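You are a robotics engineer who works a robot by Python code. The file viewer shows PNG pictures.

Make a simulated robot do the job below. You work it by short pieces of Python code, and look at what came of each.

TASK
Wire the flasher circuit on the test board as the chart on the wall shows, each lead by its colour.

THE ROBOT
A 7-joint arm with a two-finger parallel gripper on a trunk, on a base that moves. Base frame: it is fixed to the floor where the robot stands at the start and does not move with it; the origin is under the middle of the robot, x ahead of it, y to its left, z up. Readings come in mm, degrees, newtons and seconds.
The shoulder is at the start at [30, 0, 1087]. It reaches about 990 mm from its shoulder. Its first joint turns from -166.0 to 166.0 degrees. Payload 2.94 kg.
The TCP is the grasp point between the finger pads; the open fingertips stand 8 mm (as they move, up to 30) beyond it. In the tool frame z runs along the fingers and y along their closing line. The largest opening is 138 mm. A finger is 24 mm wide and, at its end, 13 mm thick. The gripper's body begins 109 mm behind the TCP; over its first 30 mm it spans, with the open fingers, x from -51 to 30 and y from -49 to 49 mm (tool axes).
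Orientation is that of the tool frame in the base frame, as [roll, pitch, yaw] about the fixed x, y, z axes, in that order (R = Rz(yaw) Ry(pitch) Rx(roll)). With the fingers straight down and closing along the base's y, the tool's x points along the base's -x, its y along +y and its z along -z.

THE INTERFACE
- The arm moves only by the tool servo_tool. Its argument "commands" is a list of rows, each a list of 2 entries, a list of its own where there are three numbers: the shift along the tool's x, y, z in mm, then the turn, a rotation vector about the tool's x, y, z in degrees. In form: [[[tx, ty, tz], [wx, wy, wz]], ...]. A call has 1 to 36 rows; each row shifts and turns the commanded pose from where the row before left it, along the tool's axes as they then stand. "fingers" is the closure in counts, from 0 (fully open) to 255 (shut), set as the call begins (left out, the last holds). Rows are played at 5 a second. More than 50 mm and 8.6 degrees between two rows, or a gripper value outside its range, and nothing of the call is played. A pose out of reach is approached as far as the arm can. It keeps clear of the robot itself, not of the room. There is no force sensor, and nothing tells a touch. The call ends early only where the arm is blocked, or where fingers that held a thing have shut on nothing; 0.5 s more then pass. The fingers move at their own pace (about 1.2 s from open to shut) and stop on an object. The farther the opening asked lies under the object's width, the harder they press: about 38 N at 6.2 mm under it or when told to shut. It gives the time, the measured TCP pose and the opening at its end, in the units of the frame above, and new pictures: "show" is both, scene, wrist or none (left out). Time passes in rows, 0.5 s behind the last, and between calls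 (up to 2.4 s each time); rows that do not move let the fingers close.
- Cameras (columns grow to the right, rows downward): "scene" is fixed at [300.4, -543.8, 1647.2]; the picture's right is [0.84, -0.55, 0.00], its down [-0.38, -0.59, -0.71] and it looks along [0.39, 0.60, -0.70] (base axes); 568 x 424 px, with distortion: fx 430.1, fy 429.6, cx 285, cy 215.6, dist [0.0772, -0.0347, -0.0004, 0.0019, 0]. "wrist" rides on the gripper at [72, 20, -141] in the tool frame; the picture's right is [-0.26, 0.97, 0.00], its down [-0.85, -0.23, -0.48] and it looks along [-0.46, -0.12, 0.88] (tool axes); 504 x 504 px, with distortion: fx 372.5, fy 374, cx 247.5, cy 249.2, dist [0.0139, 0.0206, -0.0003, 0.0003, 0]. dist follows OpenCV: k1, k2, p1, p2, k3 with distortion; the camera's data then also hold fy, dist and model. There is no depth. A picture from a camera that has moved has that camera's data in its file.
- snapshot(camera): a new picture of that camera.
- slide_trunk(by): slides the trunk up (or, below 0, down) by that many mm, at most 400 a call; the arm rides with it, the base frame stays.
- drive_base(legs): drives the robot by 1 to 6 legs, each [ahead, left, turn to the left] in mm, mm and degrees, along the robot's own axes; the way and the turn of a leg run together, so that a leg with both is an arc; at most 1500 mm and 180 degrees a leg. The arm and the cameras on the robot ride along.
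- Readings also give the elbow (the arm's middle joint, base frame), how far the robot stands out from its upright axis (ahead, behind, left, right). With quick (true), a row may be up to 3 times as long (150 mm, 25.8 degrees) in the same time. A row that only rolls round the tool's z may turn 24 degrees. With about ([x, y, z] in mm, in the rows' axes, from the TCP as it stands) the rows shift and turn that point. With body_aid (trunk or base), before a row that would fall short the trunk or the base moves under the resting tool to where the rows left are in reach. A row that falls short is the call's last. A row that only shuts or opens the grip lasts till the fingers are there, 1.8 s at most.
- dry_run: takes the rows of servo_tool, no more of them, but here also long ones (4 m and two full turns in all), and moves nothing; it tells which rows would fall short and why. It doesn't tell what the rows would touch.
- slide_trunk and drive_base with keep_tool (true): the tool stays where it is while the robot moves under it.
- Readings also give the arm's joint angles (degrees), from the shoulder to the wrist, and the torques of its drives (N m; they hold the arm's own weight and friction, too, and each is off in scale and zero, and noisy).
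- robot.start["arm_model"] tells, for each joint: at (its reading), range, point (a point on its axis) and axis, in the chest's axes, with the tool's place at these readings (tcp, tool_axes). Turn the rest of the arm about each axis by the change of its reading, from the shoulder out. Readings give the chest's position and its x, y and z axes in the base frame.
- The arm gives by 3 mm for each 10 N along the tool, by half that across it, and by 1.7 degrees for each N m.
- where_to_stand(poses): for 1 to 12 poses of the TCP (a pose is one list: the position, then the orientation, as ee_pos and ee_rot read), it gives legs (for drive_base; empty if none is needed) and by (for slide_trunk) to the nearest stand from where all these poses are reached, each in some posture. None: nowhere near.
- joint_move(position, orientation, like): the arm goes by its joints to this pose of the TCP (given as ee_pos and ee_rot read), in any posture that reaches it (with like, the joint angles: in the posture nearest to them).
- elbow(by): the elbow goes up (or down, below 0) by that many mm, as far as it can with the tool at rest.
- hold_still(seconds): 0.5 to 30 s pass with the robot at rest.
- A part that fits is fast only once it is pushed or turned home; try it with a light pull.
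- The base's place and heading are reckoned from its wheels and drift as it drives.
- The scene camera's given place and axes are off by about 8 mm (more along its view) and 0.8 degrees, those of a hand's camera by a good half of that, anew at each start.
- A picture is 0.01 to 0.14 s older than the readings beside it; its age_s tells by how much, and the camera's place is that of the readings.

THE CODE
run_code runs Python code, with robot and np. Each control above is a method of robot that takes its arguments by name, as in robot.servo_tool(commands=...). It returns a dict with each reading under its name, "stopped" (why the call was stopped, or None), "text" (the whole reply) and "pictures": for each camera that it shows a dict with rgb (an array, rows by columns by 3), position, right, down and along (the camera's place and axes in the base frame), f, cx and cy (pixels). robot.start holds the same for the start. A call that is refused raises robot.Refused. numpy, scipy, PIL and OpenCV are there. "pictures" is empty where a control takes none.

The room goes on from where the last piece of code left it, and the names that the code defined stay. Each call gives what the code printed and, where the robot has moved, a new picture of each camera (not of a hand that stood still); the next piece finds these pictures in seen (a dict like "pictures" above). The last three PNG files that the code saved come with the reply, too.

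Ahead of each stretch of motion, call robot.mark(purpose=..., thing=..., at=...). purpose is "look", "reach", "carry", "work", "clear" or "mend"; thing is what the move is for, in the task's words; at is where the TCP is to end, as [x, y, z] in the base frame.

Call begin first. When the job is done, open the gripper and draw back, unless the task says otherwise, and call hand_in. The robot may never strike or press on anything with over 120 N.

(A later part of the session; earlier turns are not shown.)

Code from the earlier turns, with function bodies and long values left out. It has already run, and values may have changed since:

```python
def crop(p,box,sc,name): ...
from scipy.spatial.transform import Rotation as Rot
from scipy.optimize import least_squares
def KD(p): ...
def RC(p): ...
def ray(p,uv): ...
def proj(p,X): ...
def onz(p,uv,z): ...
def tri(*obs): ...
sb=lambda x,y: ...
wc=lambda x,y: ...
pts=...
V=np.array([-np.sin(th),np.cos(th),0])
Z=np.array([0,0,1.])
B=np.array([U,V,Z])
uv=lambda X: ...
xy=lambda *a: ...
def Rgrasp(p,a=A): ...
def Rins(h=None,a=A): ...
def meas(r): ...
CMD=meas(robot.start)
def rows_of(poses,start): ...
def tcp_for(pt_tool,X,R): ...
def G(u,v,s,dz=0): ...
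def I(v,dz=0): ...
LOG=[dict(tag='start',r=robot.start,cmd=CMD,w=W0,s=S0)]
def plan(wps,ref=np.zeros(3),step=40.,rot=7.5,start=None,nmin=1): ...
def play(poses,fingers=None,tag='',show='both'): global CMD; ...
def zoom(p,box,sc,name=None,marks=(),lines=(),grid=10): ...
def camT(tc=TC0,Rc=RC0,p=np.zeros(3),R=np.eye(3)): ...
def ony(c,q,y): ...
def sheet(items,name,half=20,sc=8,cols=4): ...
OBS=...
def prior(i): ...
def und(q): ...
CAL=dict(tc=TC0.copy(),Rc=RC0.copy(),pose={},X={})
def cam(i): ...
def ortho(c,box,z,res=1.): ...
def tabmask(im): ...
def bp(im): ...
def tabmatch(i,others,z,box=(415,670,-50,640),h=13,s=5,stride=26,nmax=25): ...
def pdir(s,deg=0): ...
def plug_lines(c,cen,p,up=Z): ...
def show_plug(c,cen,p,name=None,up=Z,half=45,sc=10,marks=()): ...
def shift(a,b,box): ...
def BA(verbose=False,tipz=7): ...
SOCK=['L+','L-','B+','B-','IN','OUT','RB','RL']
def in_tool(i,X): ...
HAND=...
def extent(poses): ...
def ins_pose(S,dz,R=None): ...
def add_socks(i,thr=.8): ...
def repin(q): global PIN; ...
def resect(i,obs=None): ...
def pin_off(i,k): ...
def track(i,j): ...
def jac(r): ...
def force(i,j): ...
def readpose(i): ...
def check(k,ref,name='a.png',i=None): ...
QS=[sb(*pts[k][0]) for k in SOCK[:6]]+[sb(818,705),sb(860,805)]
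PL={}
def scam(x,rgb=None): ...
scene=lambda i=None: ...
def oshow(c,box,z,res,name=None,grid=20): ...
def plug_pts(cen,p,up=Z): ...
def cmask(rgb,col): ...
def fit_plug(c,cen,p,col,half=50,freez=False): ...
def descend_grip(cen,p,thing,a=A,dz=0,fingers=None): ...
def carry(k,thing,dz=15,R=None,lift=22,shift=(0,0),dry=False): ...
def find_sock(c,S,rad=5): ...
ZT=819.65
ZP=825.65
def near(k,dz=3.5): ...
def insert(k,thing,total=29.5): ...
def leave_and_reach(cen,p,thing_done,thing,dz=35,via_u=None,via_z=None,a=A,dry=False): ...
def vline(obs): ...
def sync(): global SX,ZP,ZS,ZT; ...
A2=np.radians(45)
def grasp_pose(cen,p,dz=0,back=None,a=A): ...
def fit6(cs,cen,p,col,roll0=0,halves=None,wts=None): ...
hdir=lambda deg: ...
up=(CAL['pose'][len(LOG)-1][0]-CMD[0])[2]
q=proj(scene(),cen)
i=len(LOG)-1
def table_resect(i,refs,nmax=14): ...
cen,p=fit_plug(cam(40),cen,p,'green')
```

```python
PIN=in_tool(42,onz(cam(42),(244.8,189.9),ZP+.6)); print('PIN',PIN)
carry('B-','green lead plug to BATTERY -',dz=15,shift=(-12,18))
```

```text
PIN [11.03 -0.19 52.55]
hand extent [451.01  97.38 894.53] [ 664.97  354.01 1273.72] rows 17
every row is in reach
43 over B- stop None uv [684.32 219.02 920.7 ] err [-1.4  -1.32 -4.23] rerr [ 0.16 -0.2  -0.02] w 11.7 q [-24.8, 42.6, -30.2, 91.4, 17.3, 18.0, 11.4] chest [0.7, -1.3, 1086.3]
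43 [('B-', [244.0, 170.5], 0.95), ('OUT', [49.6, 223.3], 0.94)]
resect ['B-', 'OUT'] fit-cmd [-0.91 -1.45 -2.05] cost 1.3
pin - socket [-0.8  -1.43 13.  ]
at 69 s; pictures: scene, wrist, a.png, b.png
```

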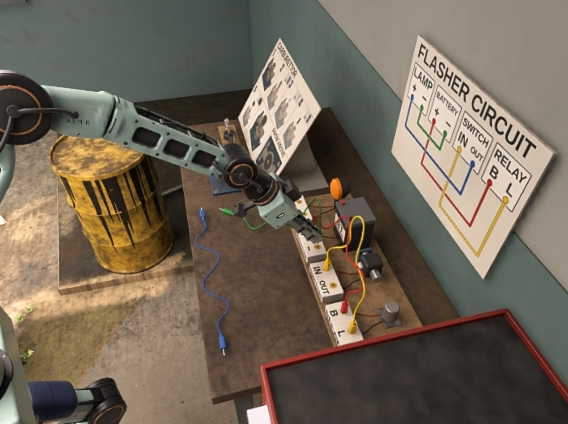

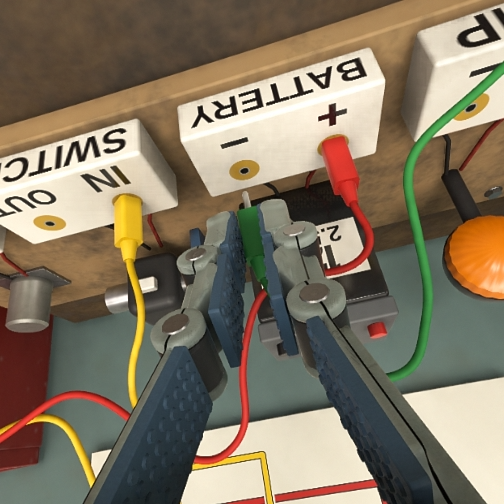

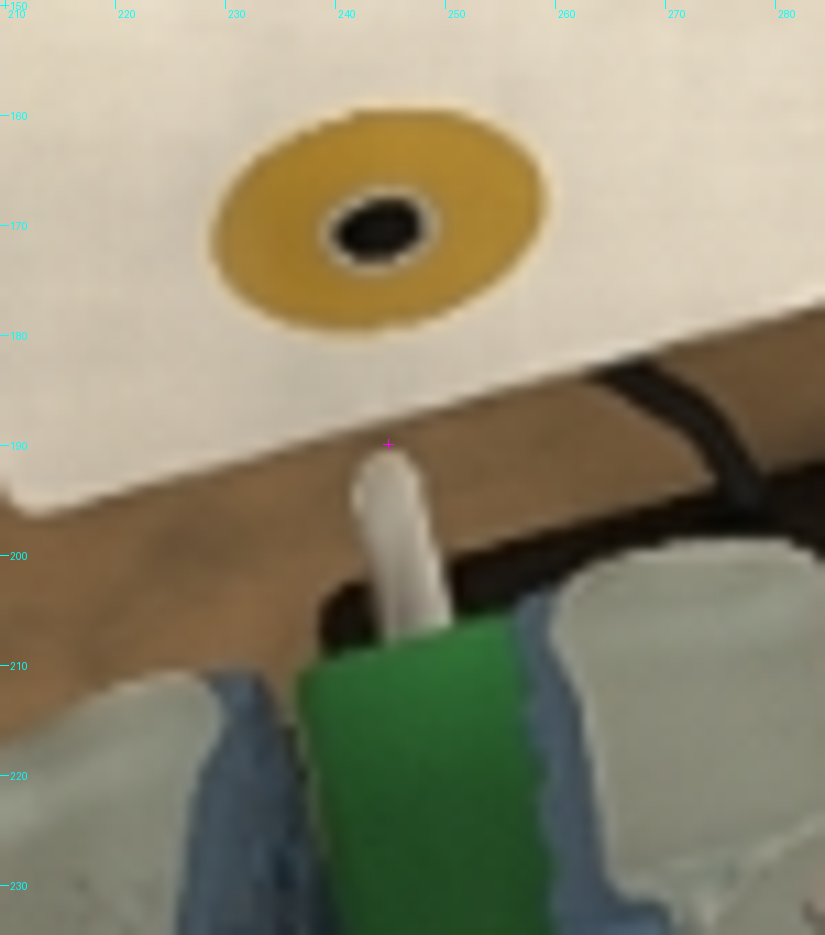

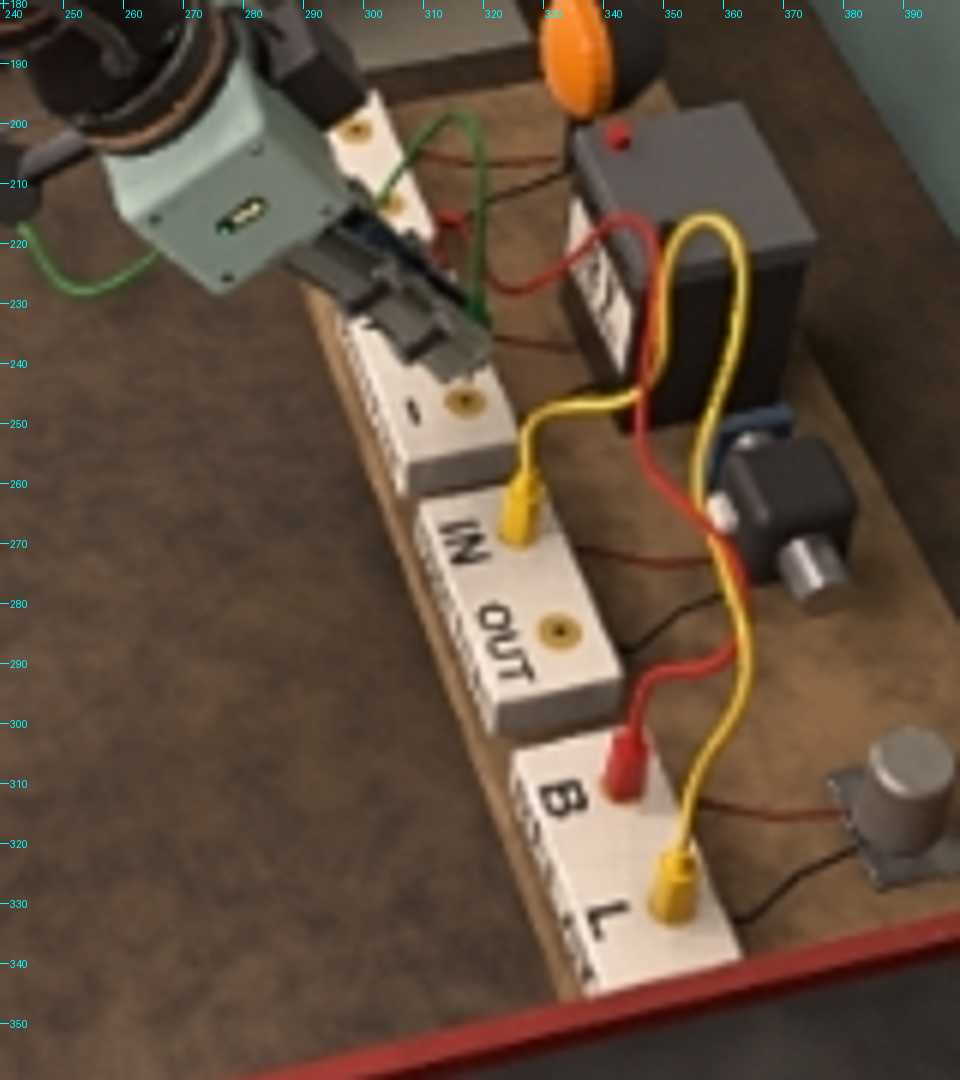

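```python
repin((244.5,190.1))
d=near('B-',3)
insert('B-','green lead plug into BATTERY -',total=30)
```

```text
PIN [10.98 -0.36 52.52]
pin - socket [-0.77 -1.61 13.06]
44 near B- stop None uv [686.14 220.48 913.4 ] err [-0.34 -1.46 -1.48] rerr [ 0.08 -0.1   0.22] w 11.7 q [-24.7, 43.7, -29.8, 91.1, 17.5, 17.4, 11.5] chest [0.8, -1.2, 1086.3]
44 [('L-', [472.5, 120.9], 0.95), ('B-', [241.5, 183.3], 0.95), ('OUT', [42.7, 236.1], 0.94)]
resect ['B-', 'L-', 'OUT'] fit-cmd [-0.67 -0.6  -0.53] cost 0.9
pin - socket [0.3  0.86 4.51]
pin - socket [0.3  0.86 4.51]
45 enter B- stop None uv [685.89 220.92 903.2 ] err [-0.3  -0.16  0.83] rerr [-0.    0.    0.16] w 11.7 q [-24.1, 44.6, -29.0, 91.4, 17.7, 16.2, 11.3] chest [0.4, -1.2, 1086.3]
track n 6 fit-cmd [-1.   -0.31  0.82] cost 0.6
pin - socket [-0.49  0.34 -6.67]
force on hand [-2.78 -0.45  3.23] robot [1.6, 3.1, -0.1]
46 home B- stop None uv [685.96 219.47 894.7 ] err [-0.23 -1.62 14.33] rerr [ 0.32 -1.3   0.09] w 11.7 q [-23.8, 45.5, -28.3, 92.3, 18.1, 12.9, 11.3] chest [-2.6, 0.3, 1087.2]
track n 4 fit-cmd [-1.   -0.94 14.41] cost 0.8
pin - socket [  0.7   -0.05 -14.56]
force on hand [-7.83 -0.81 24.27] robot [1.5, 3.1, -0.1]
NOT HOME?
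at 73 s; pictures: scene, wrist, c.png, a.png, b.png
```

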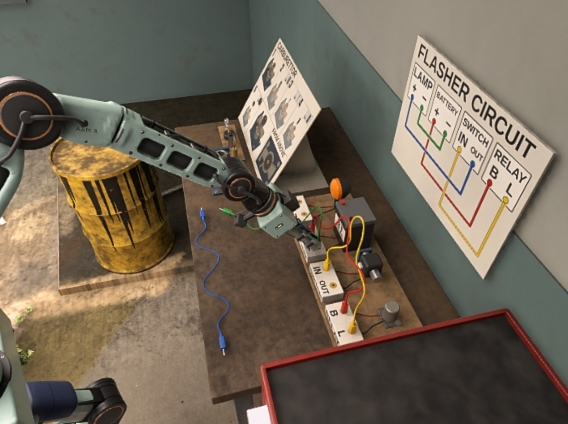

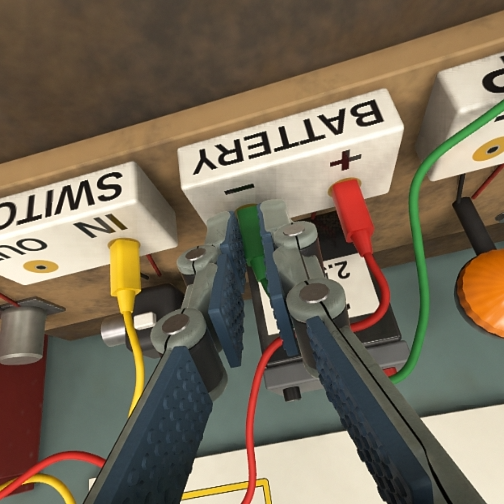

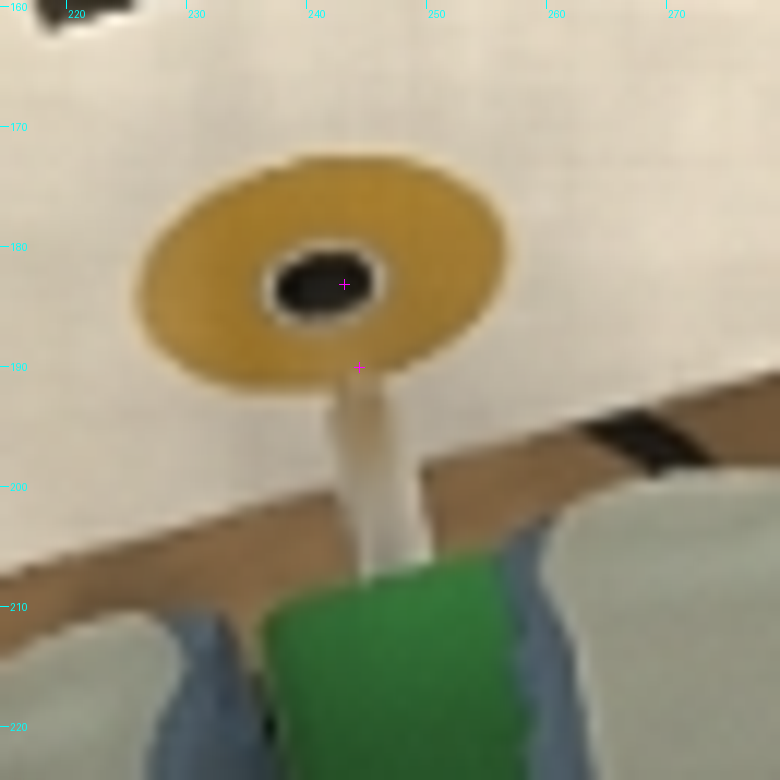

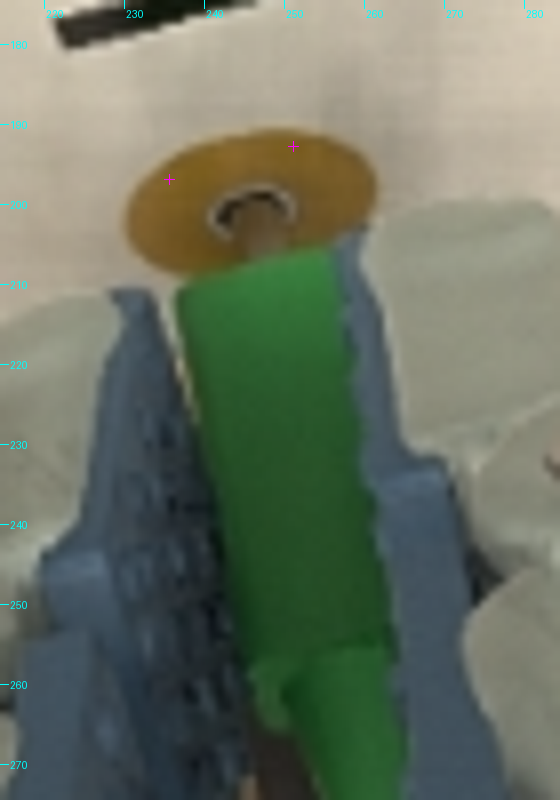

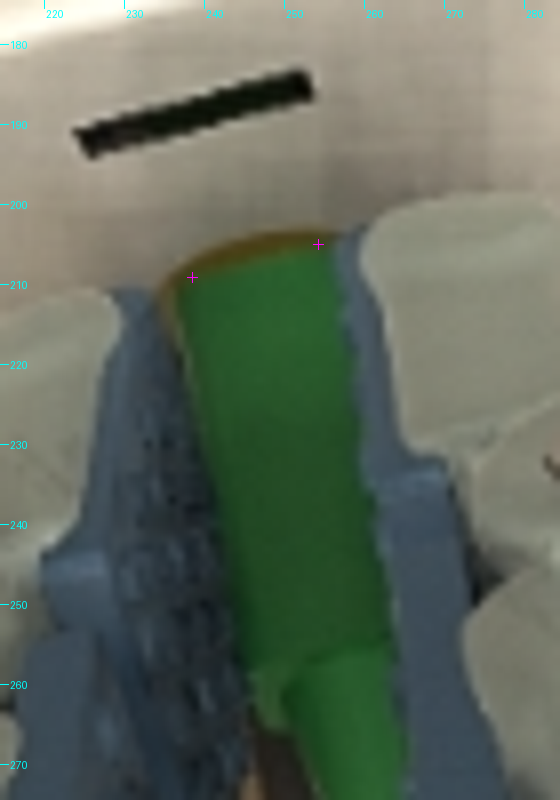

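```python
def pull(k,ref,up_=None):
    up=(CAL['pose'][len(LOG)-1][0]-CMD[0])[2]
    play(plan([(CMD[0]+(up+4)*Z,CMD[1])],step=6),tag='pull '+k); d=check(k,ref,'c.png'); return d
d=pull('B-',44)
show_plug(cam(-1),CAL['X']['B-']+13*Z,-Z,'c.png',up=hdir(0),half=38,sc=10)
# refresh the scene camera's fit
XS=[CAL['X'][k] for k in SOCK]+[onz(cam(0),wc(*pts[k][1]),ZP) for k in ('bl_l','gr_l','ye_l','re_l','bl_r','gr_r')]
s=least_squares(lambda x:np.r_[((proj(scam(x),XS)-np.array(QS))/.25).ravel(),x[:3]/9,x[3:]/.7],np.zeros(6)); SXC=s.x
sc=scene(-1)
oshow(sc,(420,700,260,520),ZP,.3,'a.png')
zoom(sc,(190,180,340,280),8,'b.png')
```

```text
47 pull B- stop None uv [685.6  221.14 895.2 ] err [-0.59  0.06 -3.58] rerr [ 0.   -0.1   0.16] w 11.7 q [-23.9, 45.2, -28.7, 91.5, 17.8, 15.2, 11.5] chest [0.7, -0.8, 1086.5]
track n 4 fit-cmd [-0.11 -0.77 -3.39] cost 1.5
pin - socket [  0.53  -0.14 -14.42]
force on hand [ 3.5   0.29 -4.66] robot [1.7, 3.1, -0.1]
at 74 s; pictures: scene, wrist, c.png, a.png, b.png
```

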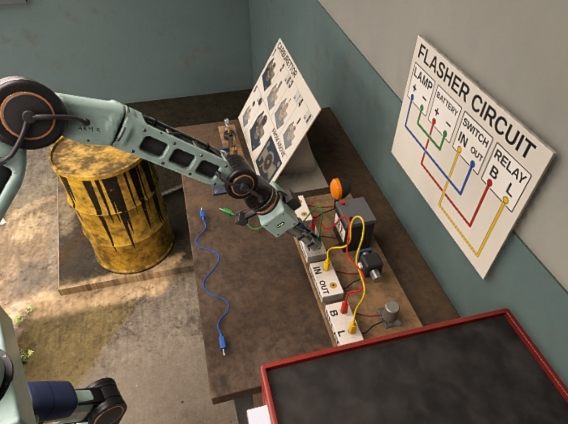

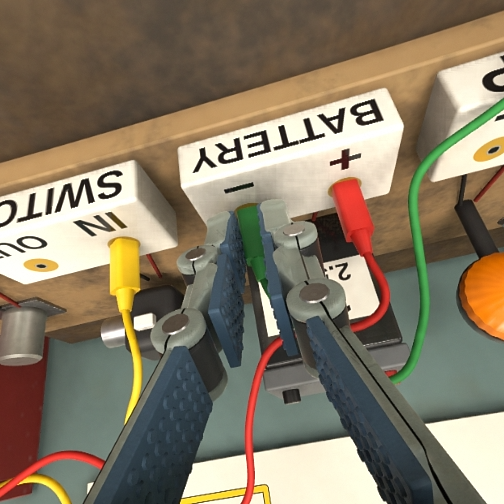

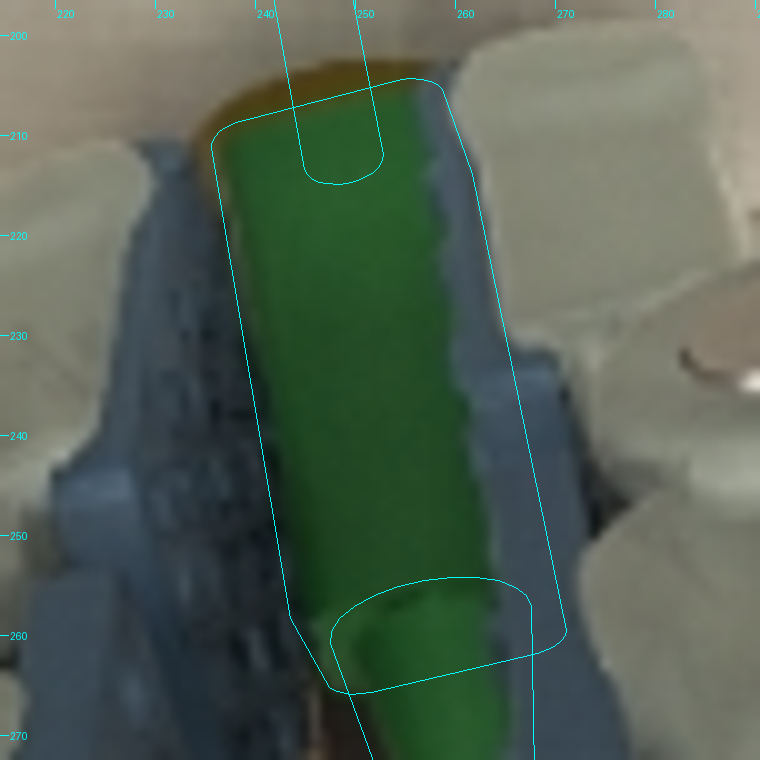

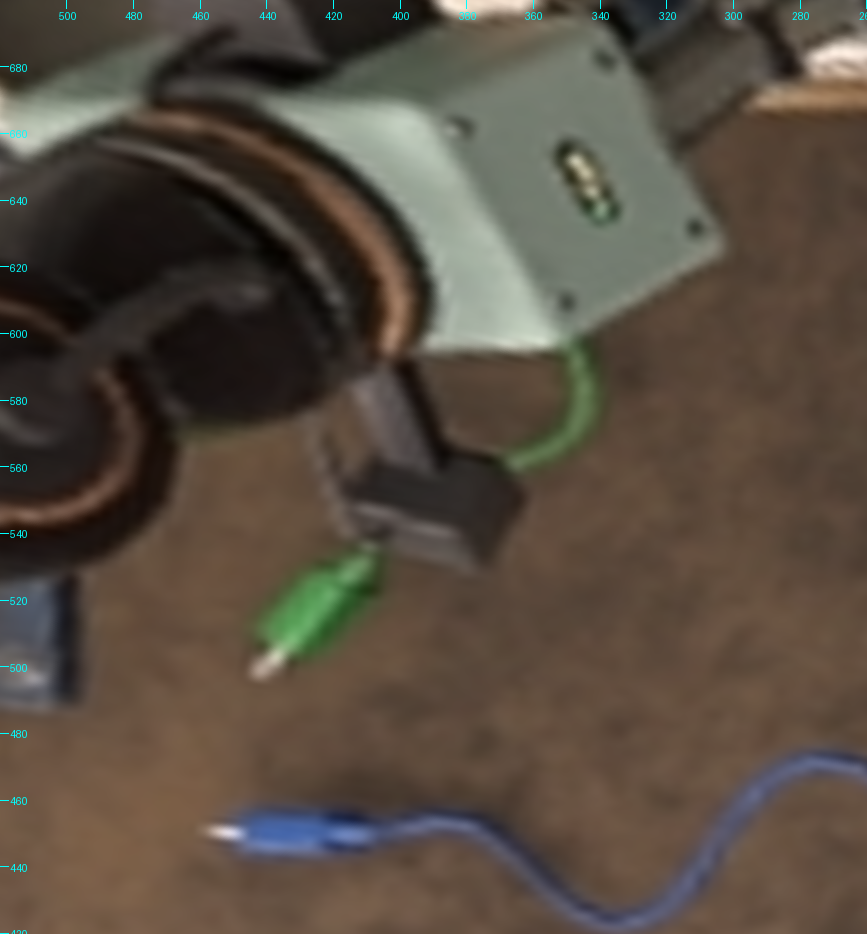

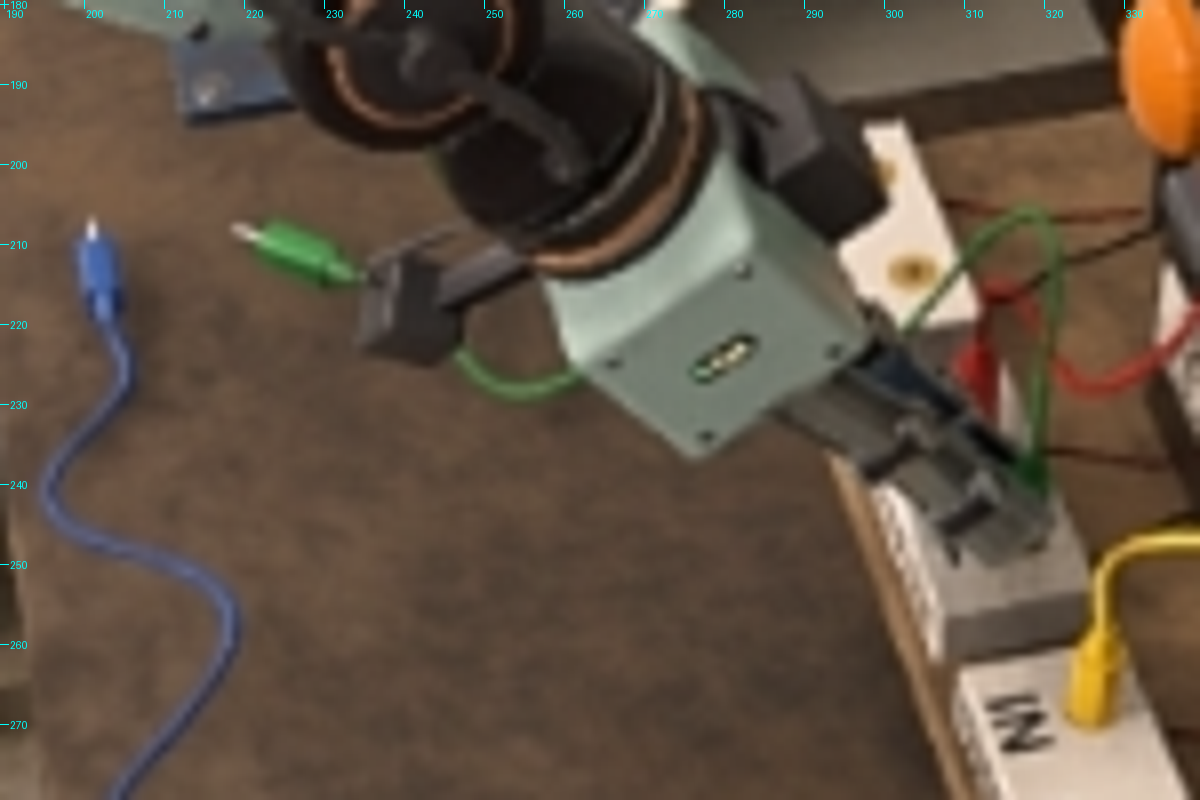

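```python
cen=xy(517.5,426,ZP);p=pdir(1,46)
ps=leave_and_reach(cen,p,'','',via_z=905,via_u=560,dz=35,a=A2,dry=True)
print(robot.dry_run(commands=rows_of(ps+[grasp_pose(cen,p,a=A2)],CMD))['text'])
print((grasp_pose(cen,p,a=A2)[0]+HAND@Rgrasp(p,A2).T)@B.T)
```

```text
hand extent [415.64 149.7  926.78] [ 760.79  427.33 1264.59] rows 14
every row is in reach
[[693.35 221.08 891.05]
 [662.77 221.32 901.58]
 [639.35 224.78 902.81]
 [618.45 231.79 903.71]
 [600.09 241.62 904.34]
 [584.23 253.53 904.73]
 [570.87 266.77 904.94]
 [560.   280.61 905.  ]
 [550.57 297.22 902.73]
 [541.85 318.73 896.52]
 [534.25 344.31 887.25]
 [528.2  373.15 875.79]
 [524.11 404.44 863.02]
 [522.94 420.75 856.43]]
every row is in reach
[[ 579.19  298.31  891.78]
 [ 615.3   263.44  941.99]
 [ 647.26  368.81  891.78]
 [ 683.38  333.93  941.99]
 [ 537.99  338.1   949.06]
 [ 574.1   303.22  999.26]
 [ 606.06  408.59  949.06]
 [ 642.18  373.72  999.26]
 [ 569.06  369.26  985.12]
 [ 589.41  349.61 1013.4 ]
 [ 603.79  405.22  985.12]
 [ 624.14  385.58 1013.4 ]
 [ 546.17  391.36 1016.94]
 [ 566.52  371.71 1045.22]
 [ 580.9   427.33 1016.94]
 [ 601.25  407.68 1045.22]
 [ 633.51  237.51  967.44]
 [ 684.38  188.39 1038.15]
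 [ 709.93  316.63  967.44]
 [ 760.79  267.51 1038.15]
 [ 577.56  291.54 1045.22]
 [ 628.43  242.42 1115.94]
 [ 653.98  370.67 1045.22]
 [ 704.84  321.55 1115.94]]
at 74 s; pictures: scene, wrist
```

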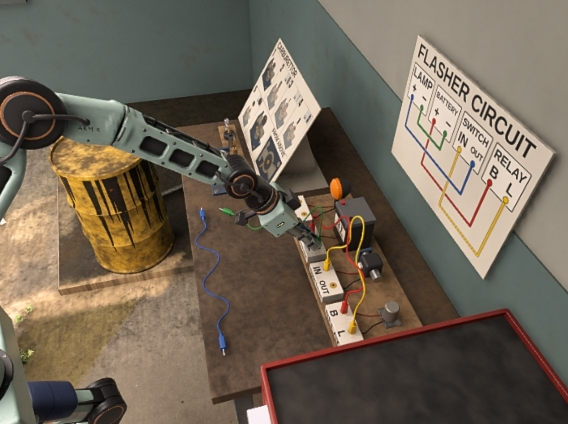

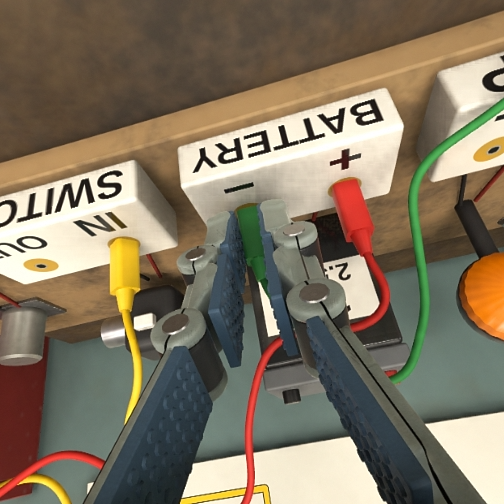

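```python
r=leave_and_reach(cen,p,'green lead plug in BATTERY -','green lead, left plug',via_z=905,via_u=560,dz=35,a=A2)
i=len(LOG)-1; table_resect(i,[3,31,2])
cen,p=fit_plug(cam(i),cen,p,'green')
show_plug(cam(-1),cen,p,'a.png',half=60,sc=8)
zoom(scene(-1),(190,160,400,330),5,'b.png')
```

```text
hand extent [415.64 149.7  926.78] [ 760.79  427.33 1264.59] rows 14
every row is in reach
48 release stop None uv [685.41 221.08 894.4 ] err [-0.78 -0.01 -1.99] rerr [ 0.   -0.1   0.16] w 29.6 q [-23.9, 45.2, -28.6, 91.6, 17.8, 15.2, 11.5] chest [0.3, -0.7, 1086.8]
49 hover green lead, left plug stop None uv [531.18 411.49 887.  ] err [-0.66 -0.66  1.23] rerr [ 0.03 -0.17  0.32] w 29.6 q [-7.7, 73.0, -12.4, 36.8, 51.5, 94.5, 57.2] chest [-0.0, -1.0, 1086.8]
table matches 6
resect ['T_49_213_96', 'T_49_187_161', 'T_49_213_70', 'T_49_83_161', 'T_49_226_122', 'T_49_226_148'] fit-cmd [ 0.24 -0.65  0.59] cost 2.7
green centre [517.16 428.16 825.93] dir [-0.73  0.68  0.  ] moved [-0.34  2.16  0.8 ] cost 769.6
at 78 s; pictures: scene, wrist, a.png, b.png
```

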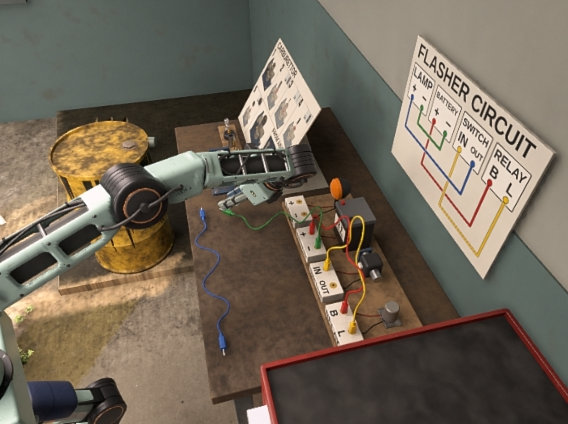

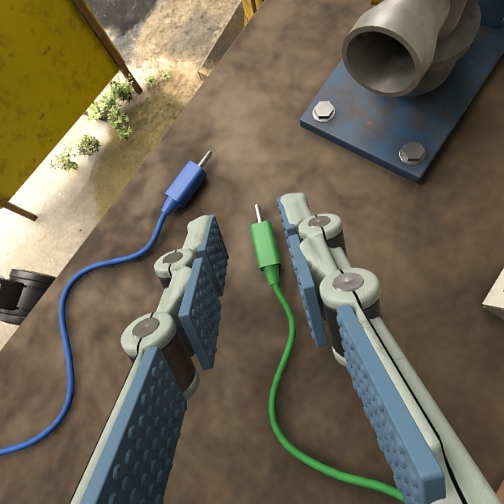

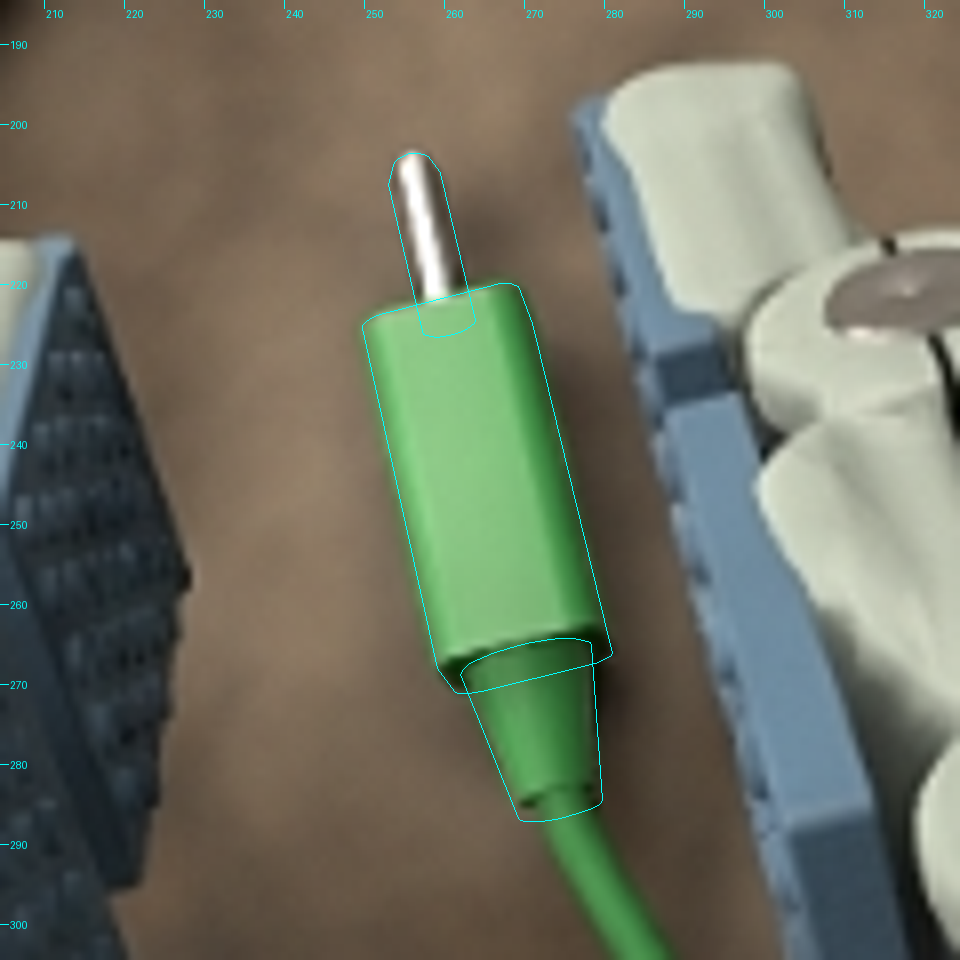

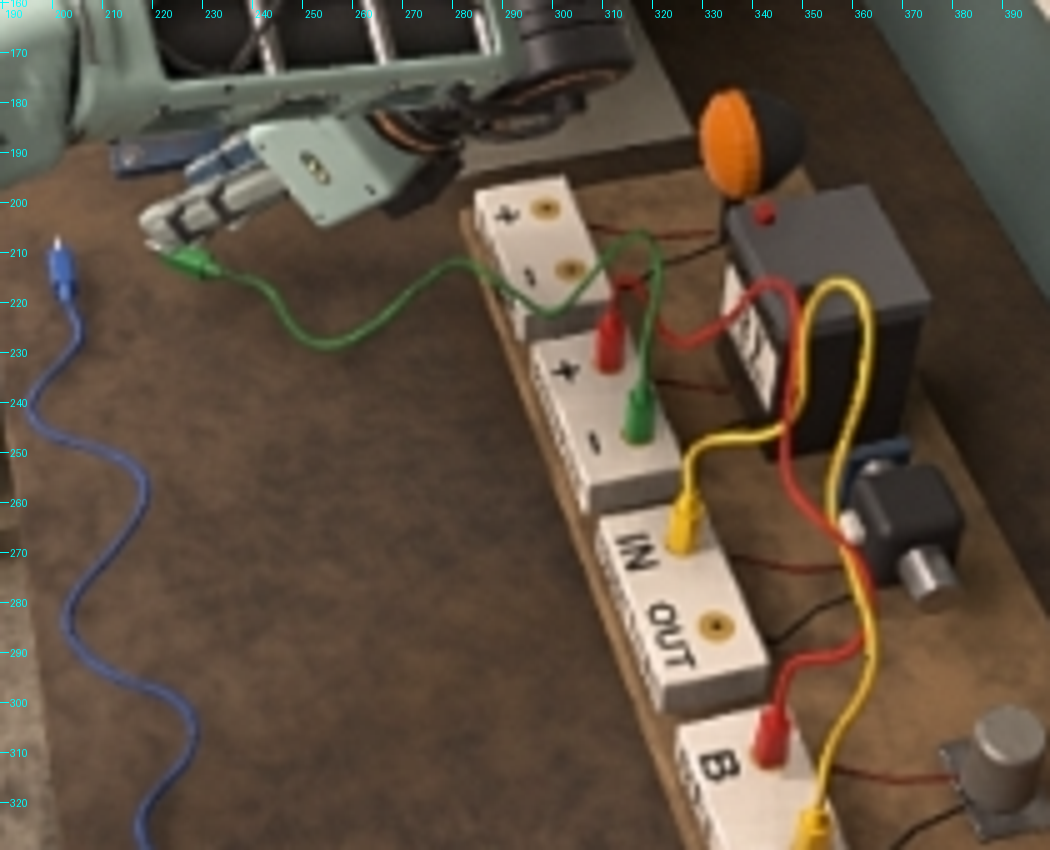

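```python
r=descend_grip(cen,p,'green lead, left plug',a=A2)
table_resect(len(LOG)-1,[49,3])
```

```text
50 at green lead, left plug stop None uv [531.08 413.04 849.4 ] err [-0.37 -2.12 -0.48] rerr [ 0.1  -0.1  -0.08] w 29.6 q [-7.5, 77.4, -11.8, 33.8, 51.3, 93.2, 56.3] chest [-0.1, -1.1, 1086.9]
51 grip green lead, left plug stop None uv [531.08 413.04 849.2 ] err [-0.37 -2.12 -0.68] rerr [ 0.1  -0.1  -0.08] w 11.6 q [-7.5, 77.3, -11.8, 33.9, 51.3, 93.1, 56.3] chest [-0.1, -1.0, 1086.8]
table matches 5
resect ['T_51_187_161', 'T_51_83_161', 'T_51_213_109', 'T_51_161_161', 'T_51_70_187'] fit-cmd [ 0.59 -0.83 -0.66] cost 3.9
at 80 s; pictures: scene, wrist, a.png
```

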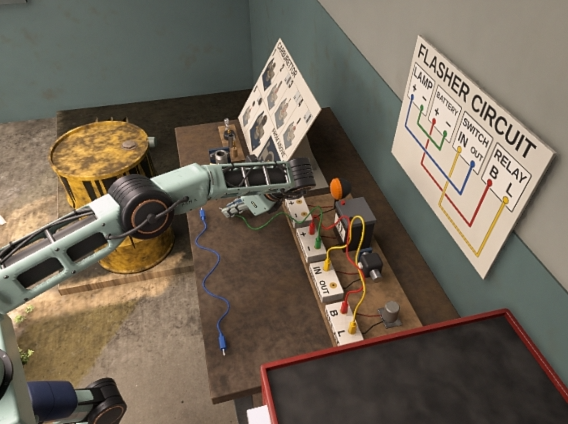

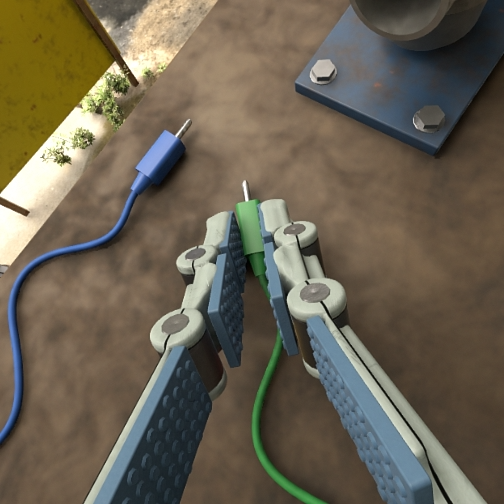

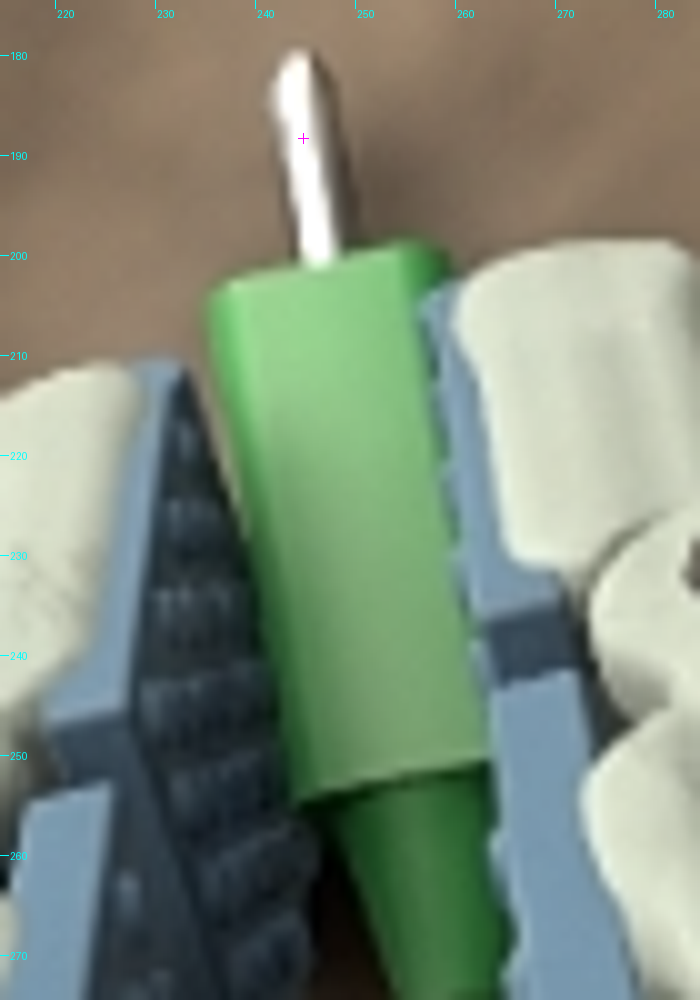

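```python
PIN=in_tool(51,onz(cam(51),(244.6,179.3),ZP+.5)); print('PIN',PIN)
RI=Rins(hdir(10),A2)
ps=carry('L-','',dz=16,R=RI,lift=34,shift=(-8,-8),dry=True)
P=np.vstack([(a_+HAND@b.T)@B.T for a_,b in ps]); vmax=P[P[:,0]>610][:,1].max(); print('max v beyond u 610',vmax)
assert vmax<445
carry('L-','green lead plug to LAMP -',dz=16,R=RI,lift=34,shift=(-8,-8))
```

```text
PIN [17.42  1.51 49.65]
hand extent [413.94 192.13 914.26] [ 765.01  439.46 1289.34] rows 15
every row is in reach
[[500.53 447.32 850.46]
 [507.22 443.14 869.62]
 [514.95 437.44 882.34]
 [523.65 430.58 892.63]
 [533.36 422.88 900.55]
 [544.11 414.64 906.15]
 [555.95 406.17 909.47]
 [568.93 397.8  910.56]
 [583.93 389.36 909.9 ]
 [601.64 380.5  907.82]
 [621.76 371.23 904.15]
 [643.99 361.58 898.74]
 [668.02 351.59 891.43]
 [693.56 341.26 882.07]
 [706.8  335.98 876.56]]
max v beyond u 610 398.4751359800961
hand extent [413.94 192.13 914.26] [ 765.01  439.46 1289.34] rows 15
every row is in reach
52 over L- stop None uv [684.43 327.83 922.1 ] err [-0.2  -2.7  -1.88] rerr [ 0.16 -0.07  0.3 ] w 11.6 q [-33.1, 46.2, -30.0, 90.9, 17.6, 5.4, 11.3] chest [0.1, 1.2, 1086.2]
52 [('L+', [334.3, 137.1], 0.95), ('L-', [244.1, 153.3], 0.9)]
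resect ['L+', 'L-'] fit-cmd [ 0.1  -2.67 -1.47] cost 2.4
pin - socket [ 0.14 -2.57 14.56]
at 83 s; pictures: scene, wrist, a.png, b.png
```

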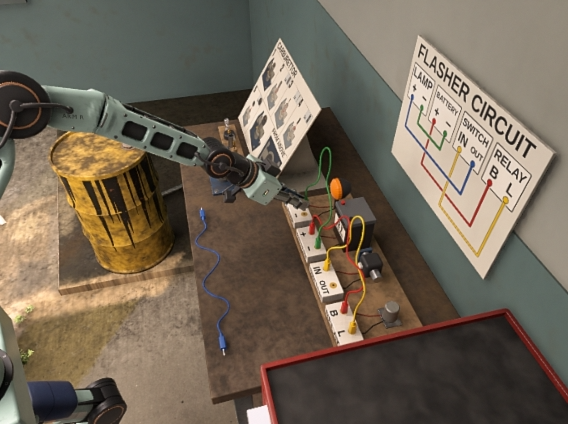

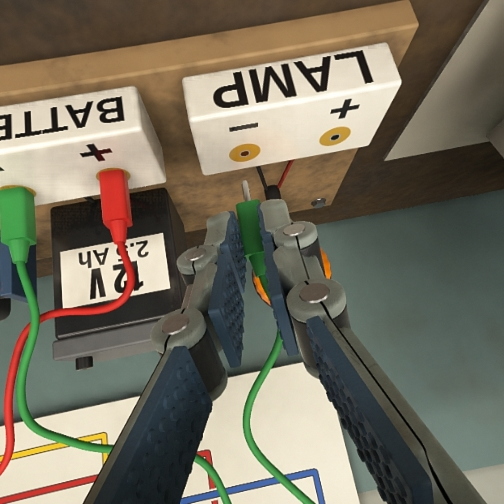

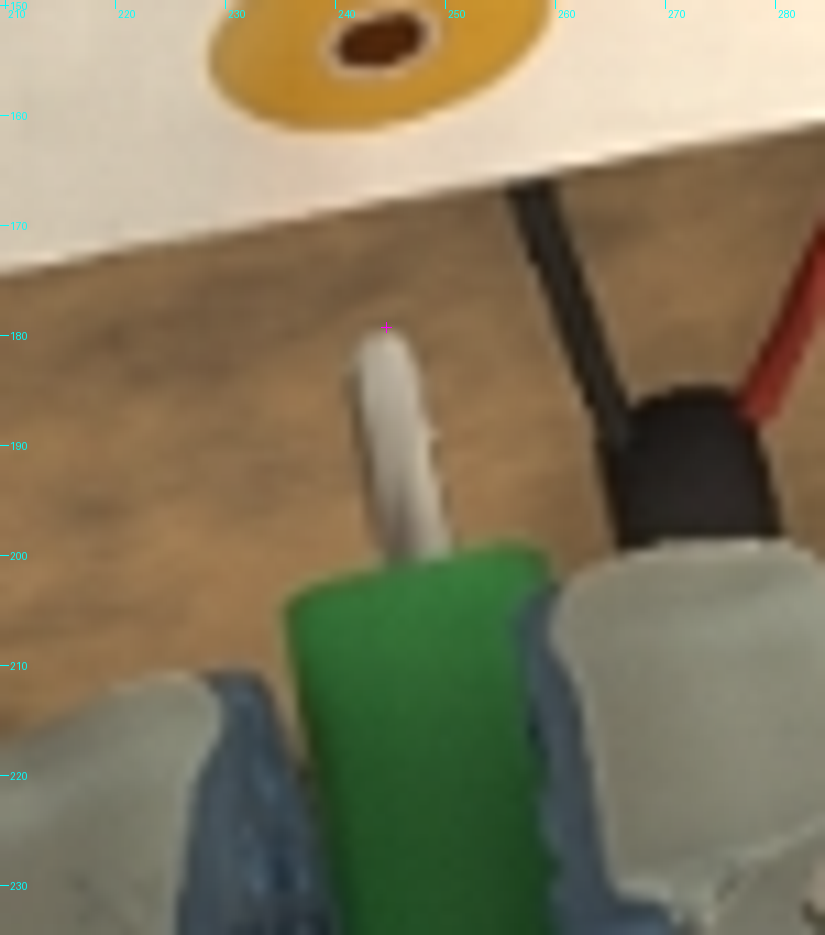

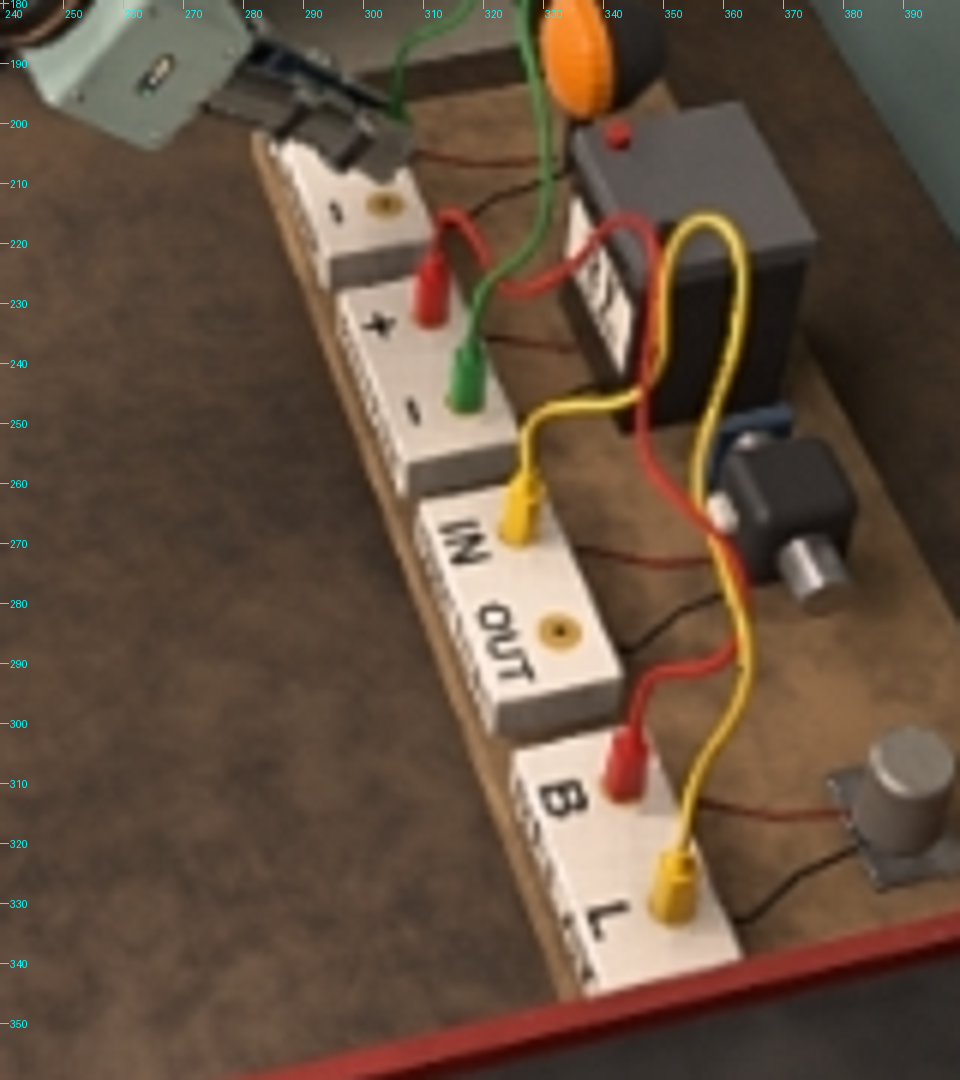

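```python
repin((244.2,179.3))
def near(k,dz=3.5,lean=0):
    i=len(LOG)-1; d=pin_off(i,k); R=CMD[1]; tip=CMD[0]+R@PIN-d+dz*Z
    if lean:
        ax=np.cross(R[:,1],-Z); R=Rot.from_rotvec(ax/np.linalg.norm(ax)*lean,degrees=True).as_matrix()@R
    r=play(plan([(tip-R@PIN,R)],PIN,step=8),tag='near '+k); i=len(LOG)-1
    add_socks(i,.85); resect(i); d=pin_off(i,k); p_,R_=CAL['pose'][i]; c=cam(i)
    zoom(c,(215,160,280,265),9,'c.png',marks=[proj(c,p_+R_@PIN),proj(c,p_+R_@PIN-d[2]*Z)],lines=plug_lines(c,p_+R_@PIN+27.3*Z,-Z,R_[:,0])); return d
d=near('L-',3,lean=2)
show_plug(cam(52),CAL['X']['B-']+13*Z,-Z,'a.png',up=hdir(0),half=38,sc=8);show_plug(cam(52),CAL['X']['B+']+13*Z,-Z,'b.png',up=hdir(0),half=38,sc=8)
```

```text
PIN [17.48  1.32 49.64]
pin - socket [ 0.13 -2.76 14.52]
53 near L- stop None uv [683.87 331.66 912.7 ] err [-0.34 -3.27  0.22] rerr [ 0.03 -0.03 -0.02] w 11.6 q [-35.9, 48.8, -32.9, 89.5, 17.8, 6.5, 12.7] chest [-0.1, 1.1, 1086.2]
53 [('L+', [333.2, 158.6], 0.94), ('L-', [240.8, 172.6], 0.89)]
resect ['L+', 'L-'] fit-cmd [-0.07 -1.56 -0.35] cost 0.2
pin - socket [-0.15  1.09  4.1 ]
at 84 s; pictures: scene, wrist, c.png, a.png, b.png
```

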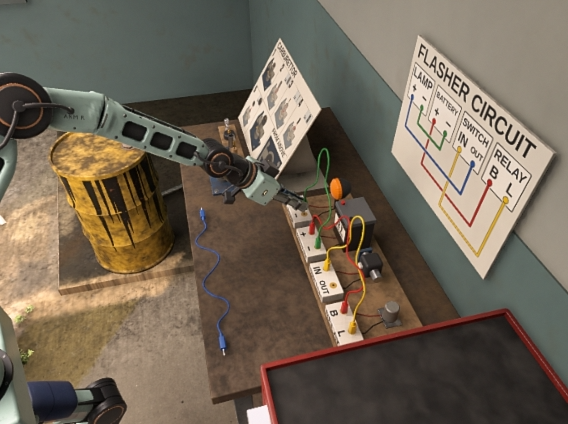

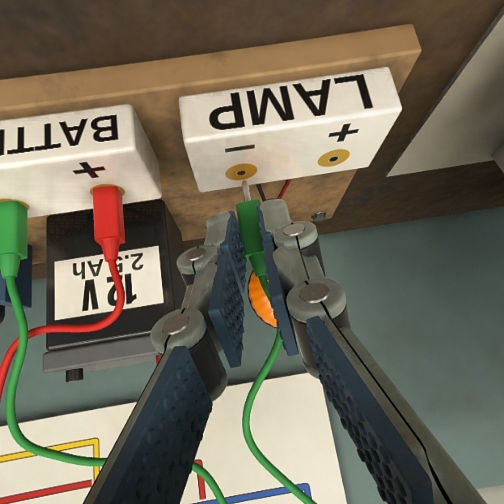

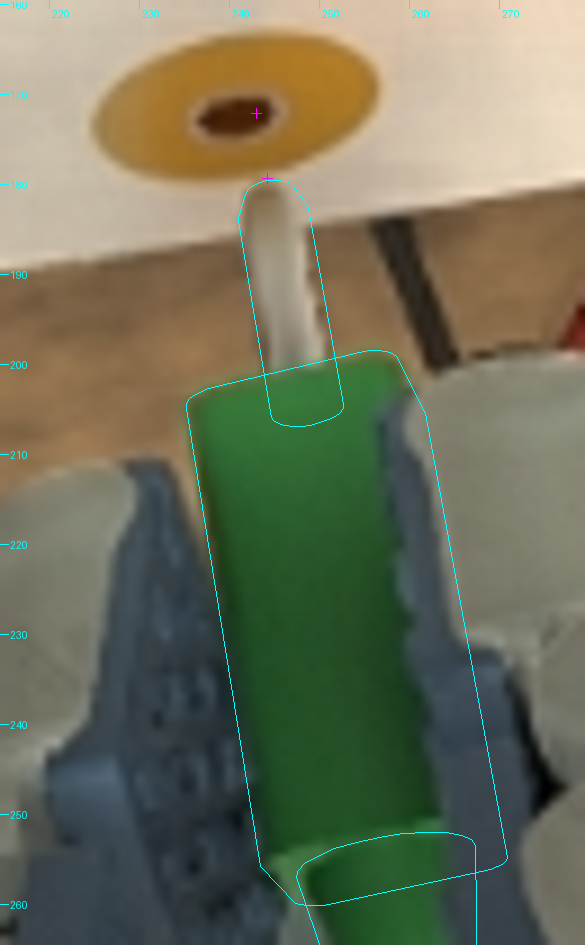

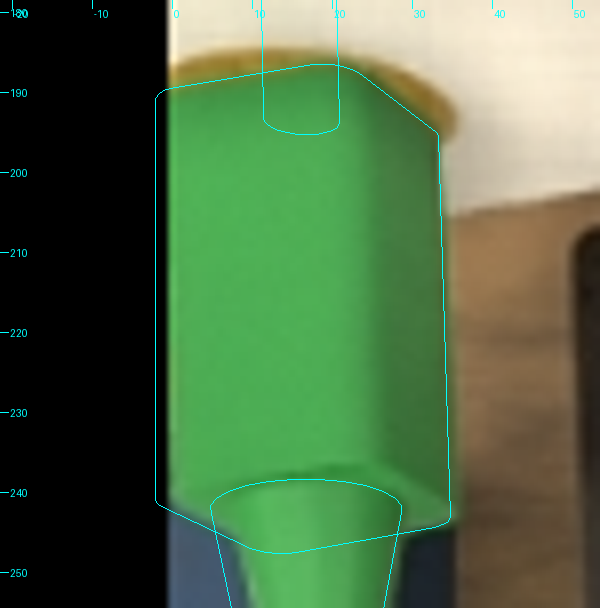

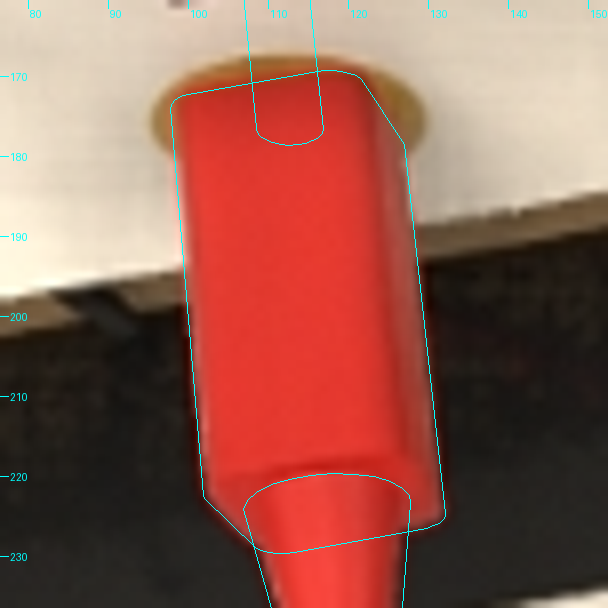

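```python
def insert(k,thing,total=30):
    ref=len(LOG)-1; d=pin_off(ref,k); assert np.linalg.norm(d[:2])<1.5
    base=CMD[0]-d; R=CMD[1]; robot.mark(purpose='work',thing=thing,at=(base-15*Z).tolist())
    play(plan([(base+min(1,d[2])*Z*.5,R),(base-8*Z,R)],step=4),tag='enter '+k); d=check(k,ref,'a.png')
    if d[2]>-4.3 or force(len(LOG)-1,ref)[2]>9: print('NOT ENTERED?'); return
    play(plan([(base-total*Z,R)],step=4.5),tag='home '+k); d=check(k,ref,'b.png')
    if d[2]>-13.8: print('NOT HOME?'); return
    pull(k,ref); show_plug(cam(-1),CAL['X'][k]+13*Z,-Z,'c.png',up=R[:,0],half=38,sc=9)
insert('L-','green lead plug into LAMP -',total=31)
```

```text
pin - socket [-0.15  1.09  4.1 ]
54 enter L- stop None uv [684.21 332.51 905.7 ] err [-0.14 -1.33  5.31] rerr [ 0.23 -0.29  0.02] w 11.6 q [-35.7, 49.6, -32.5, 89.9, 18.0, 4.9, 12.9] chest [-0.9, 0.3, 1087.1]
track n 6 fit-cmd [-0.29 -0.55  5.41] cost 1.1
pin - socket [ 0.02  1.22 -2.07]
force on hand [-3.27 -1.62  9.02] robot [1.6, 3.1, -0.1]
NOT ENTERED?
at 85 s; pictures: scene, wrist, a.png
```

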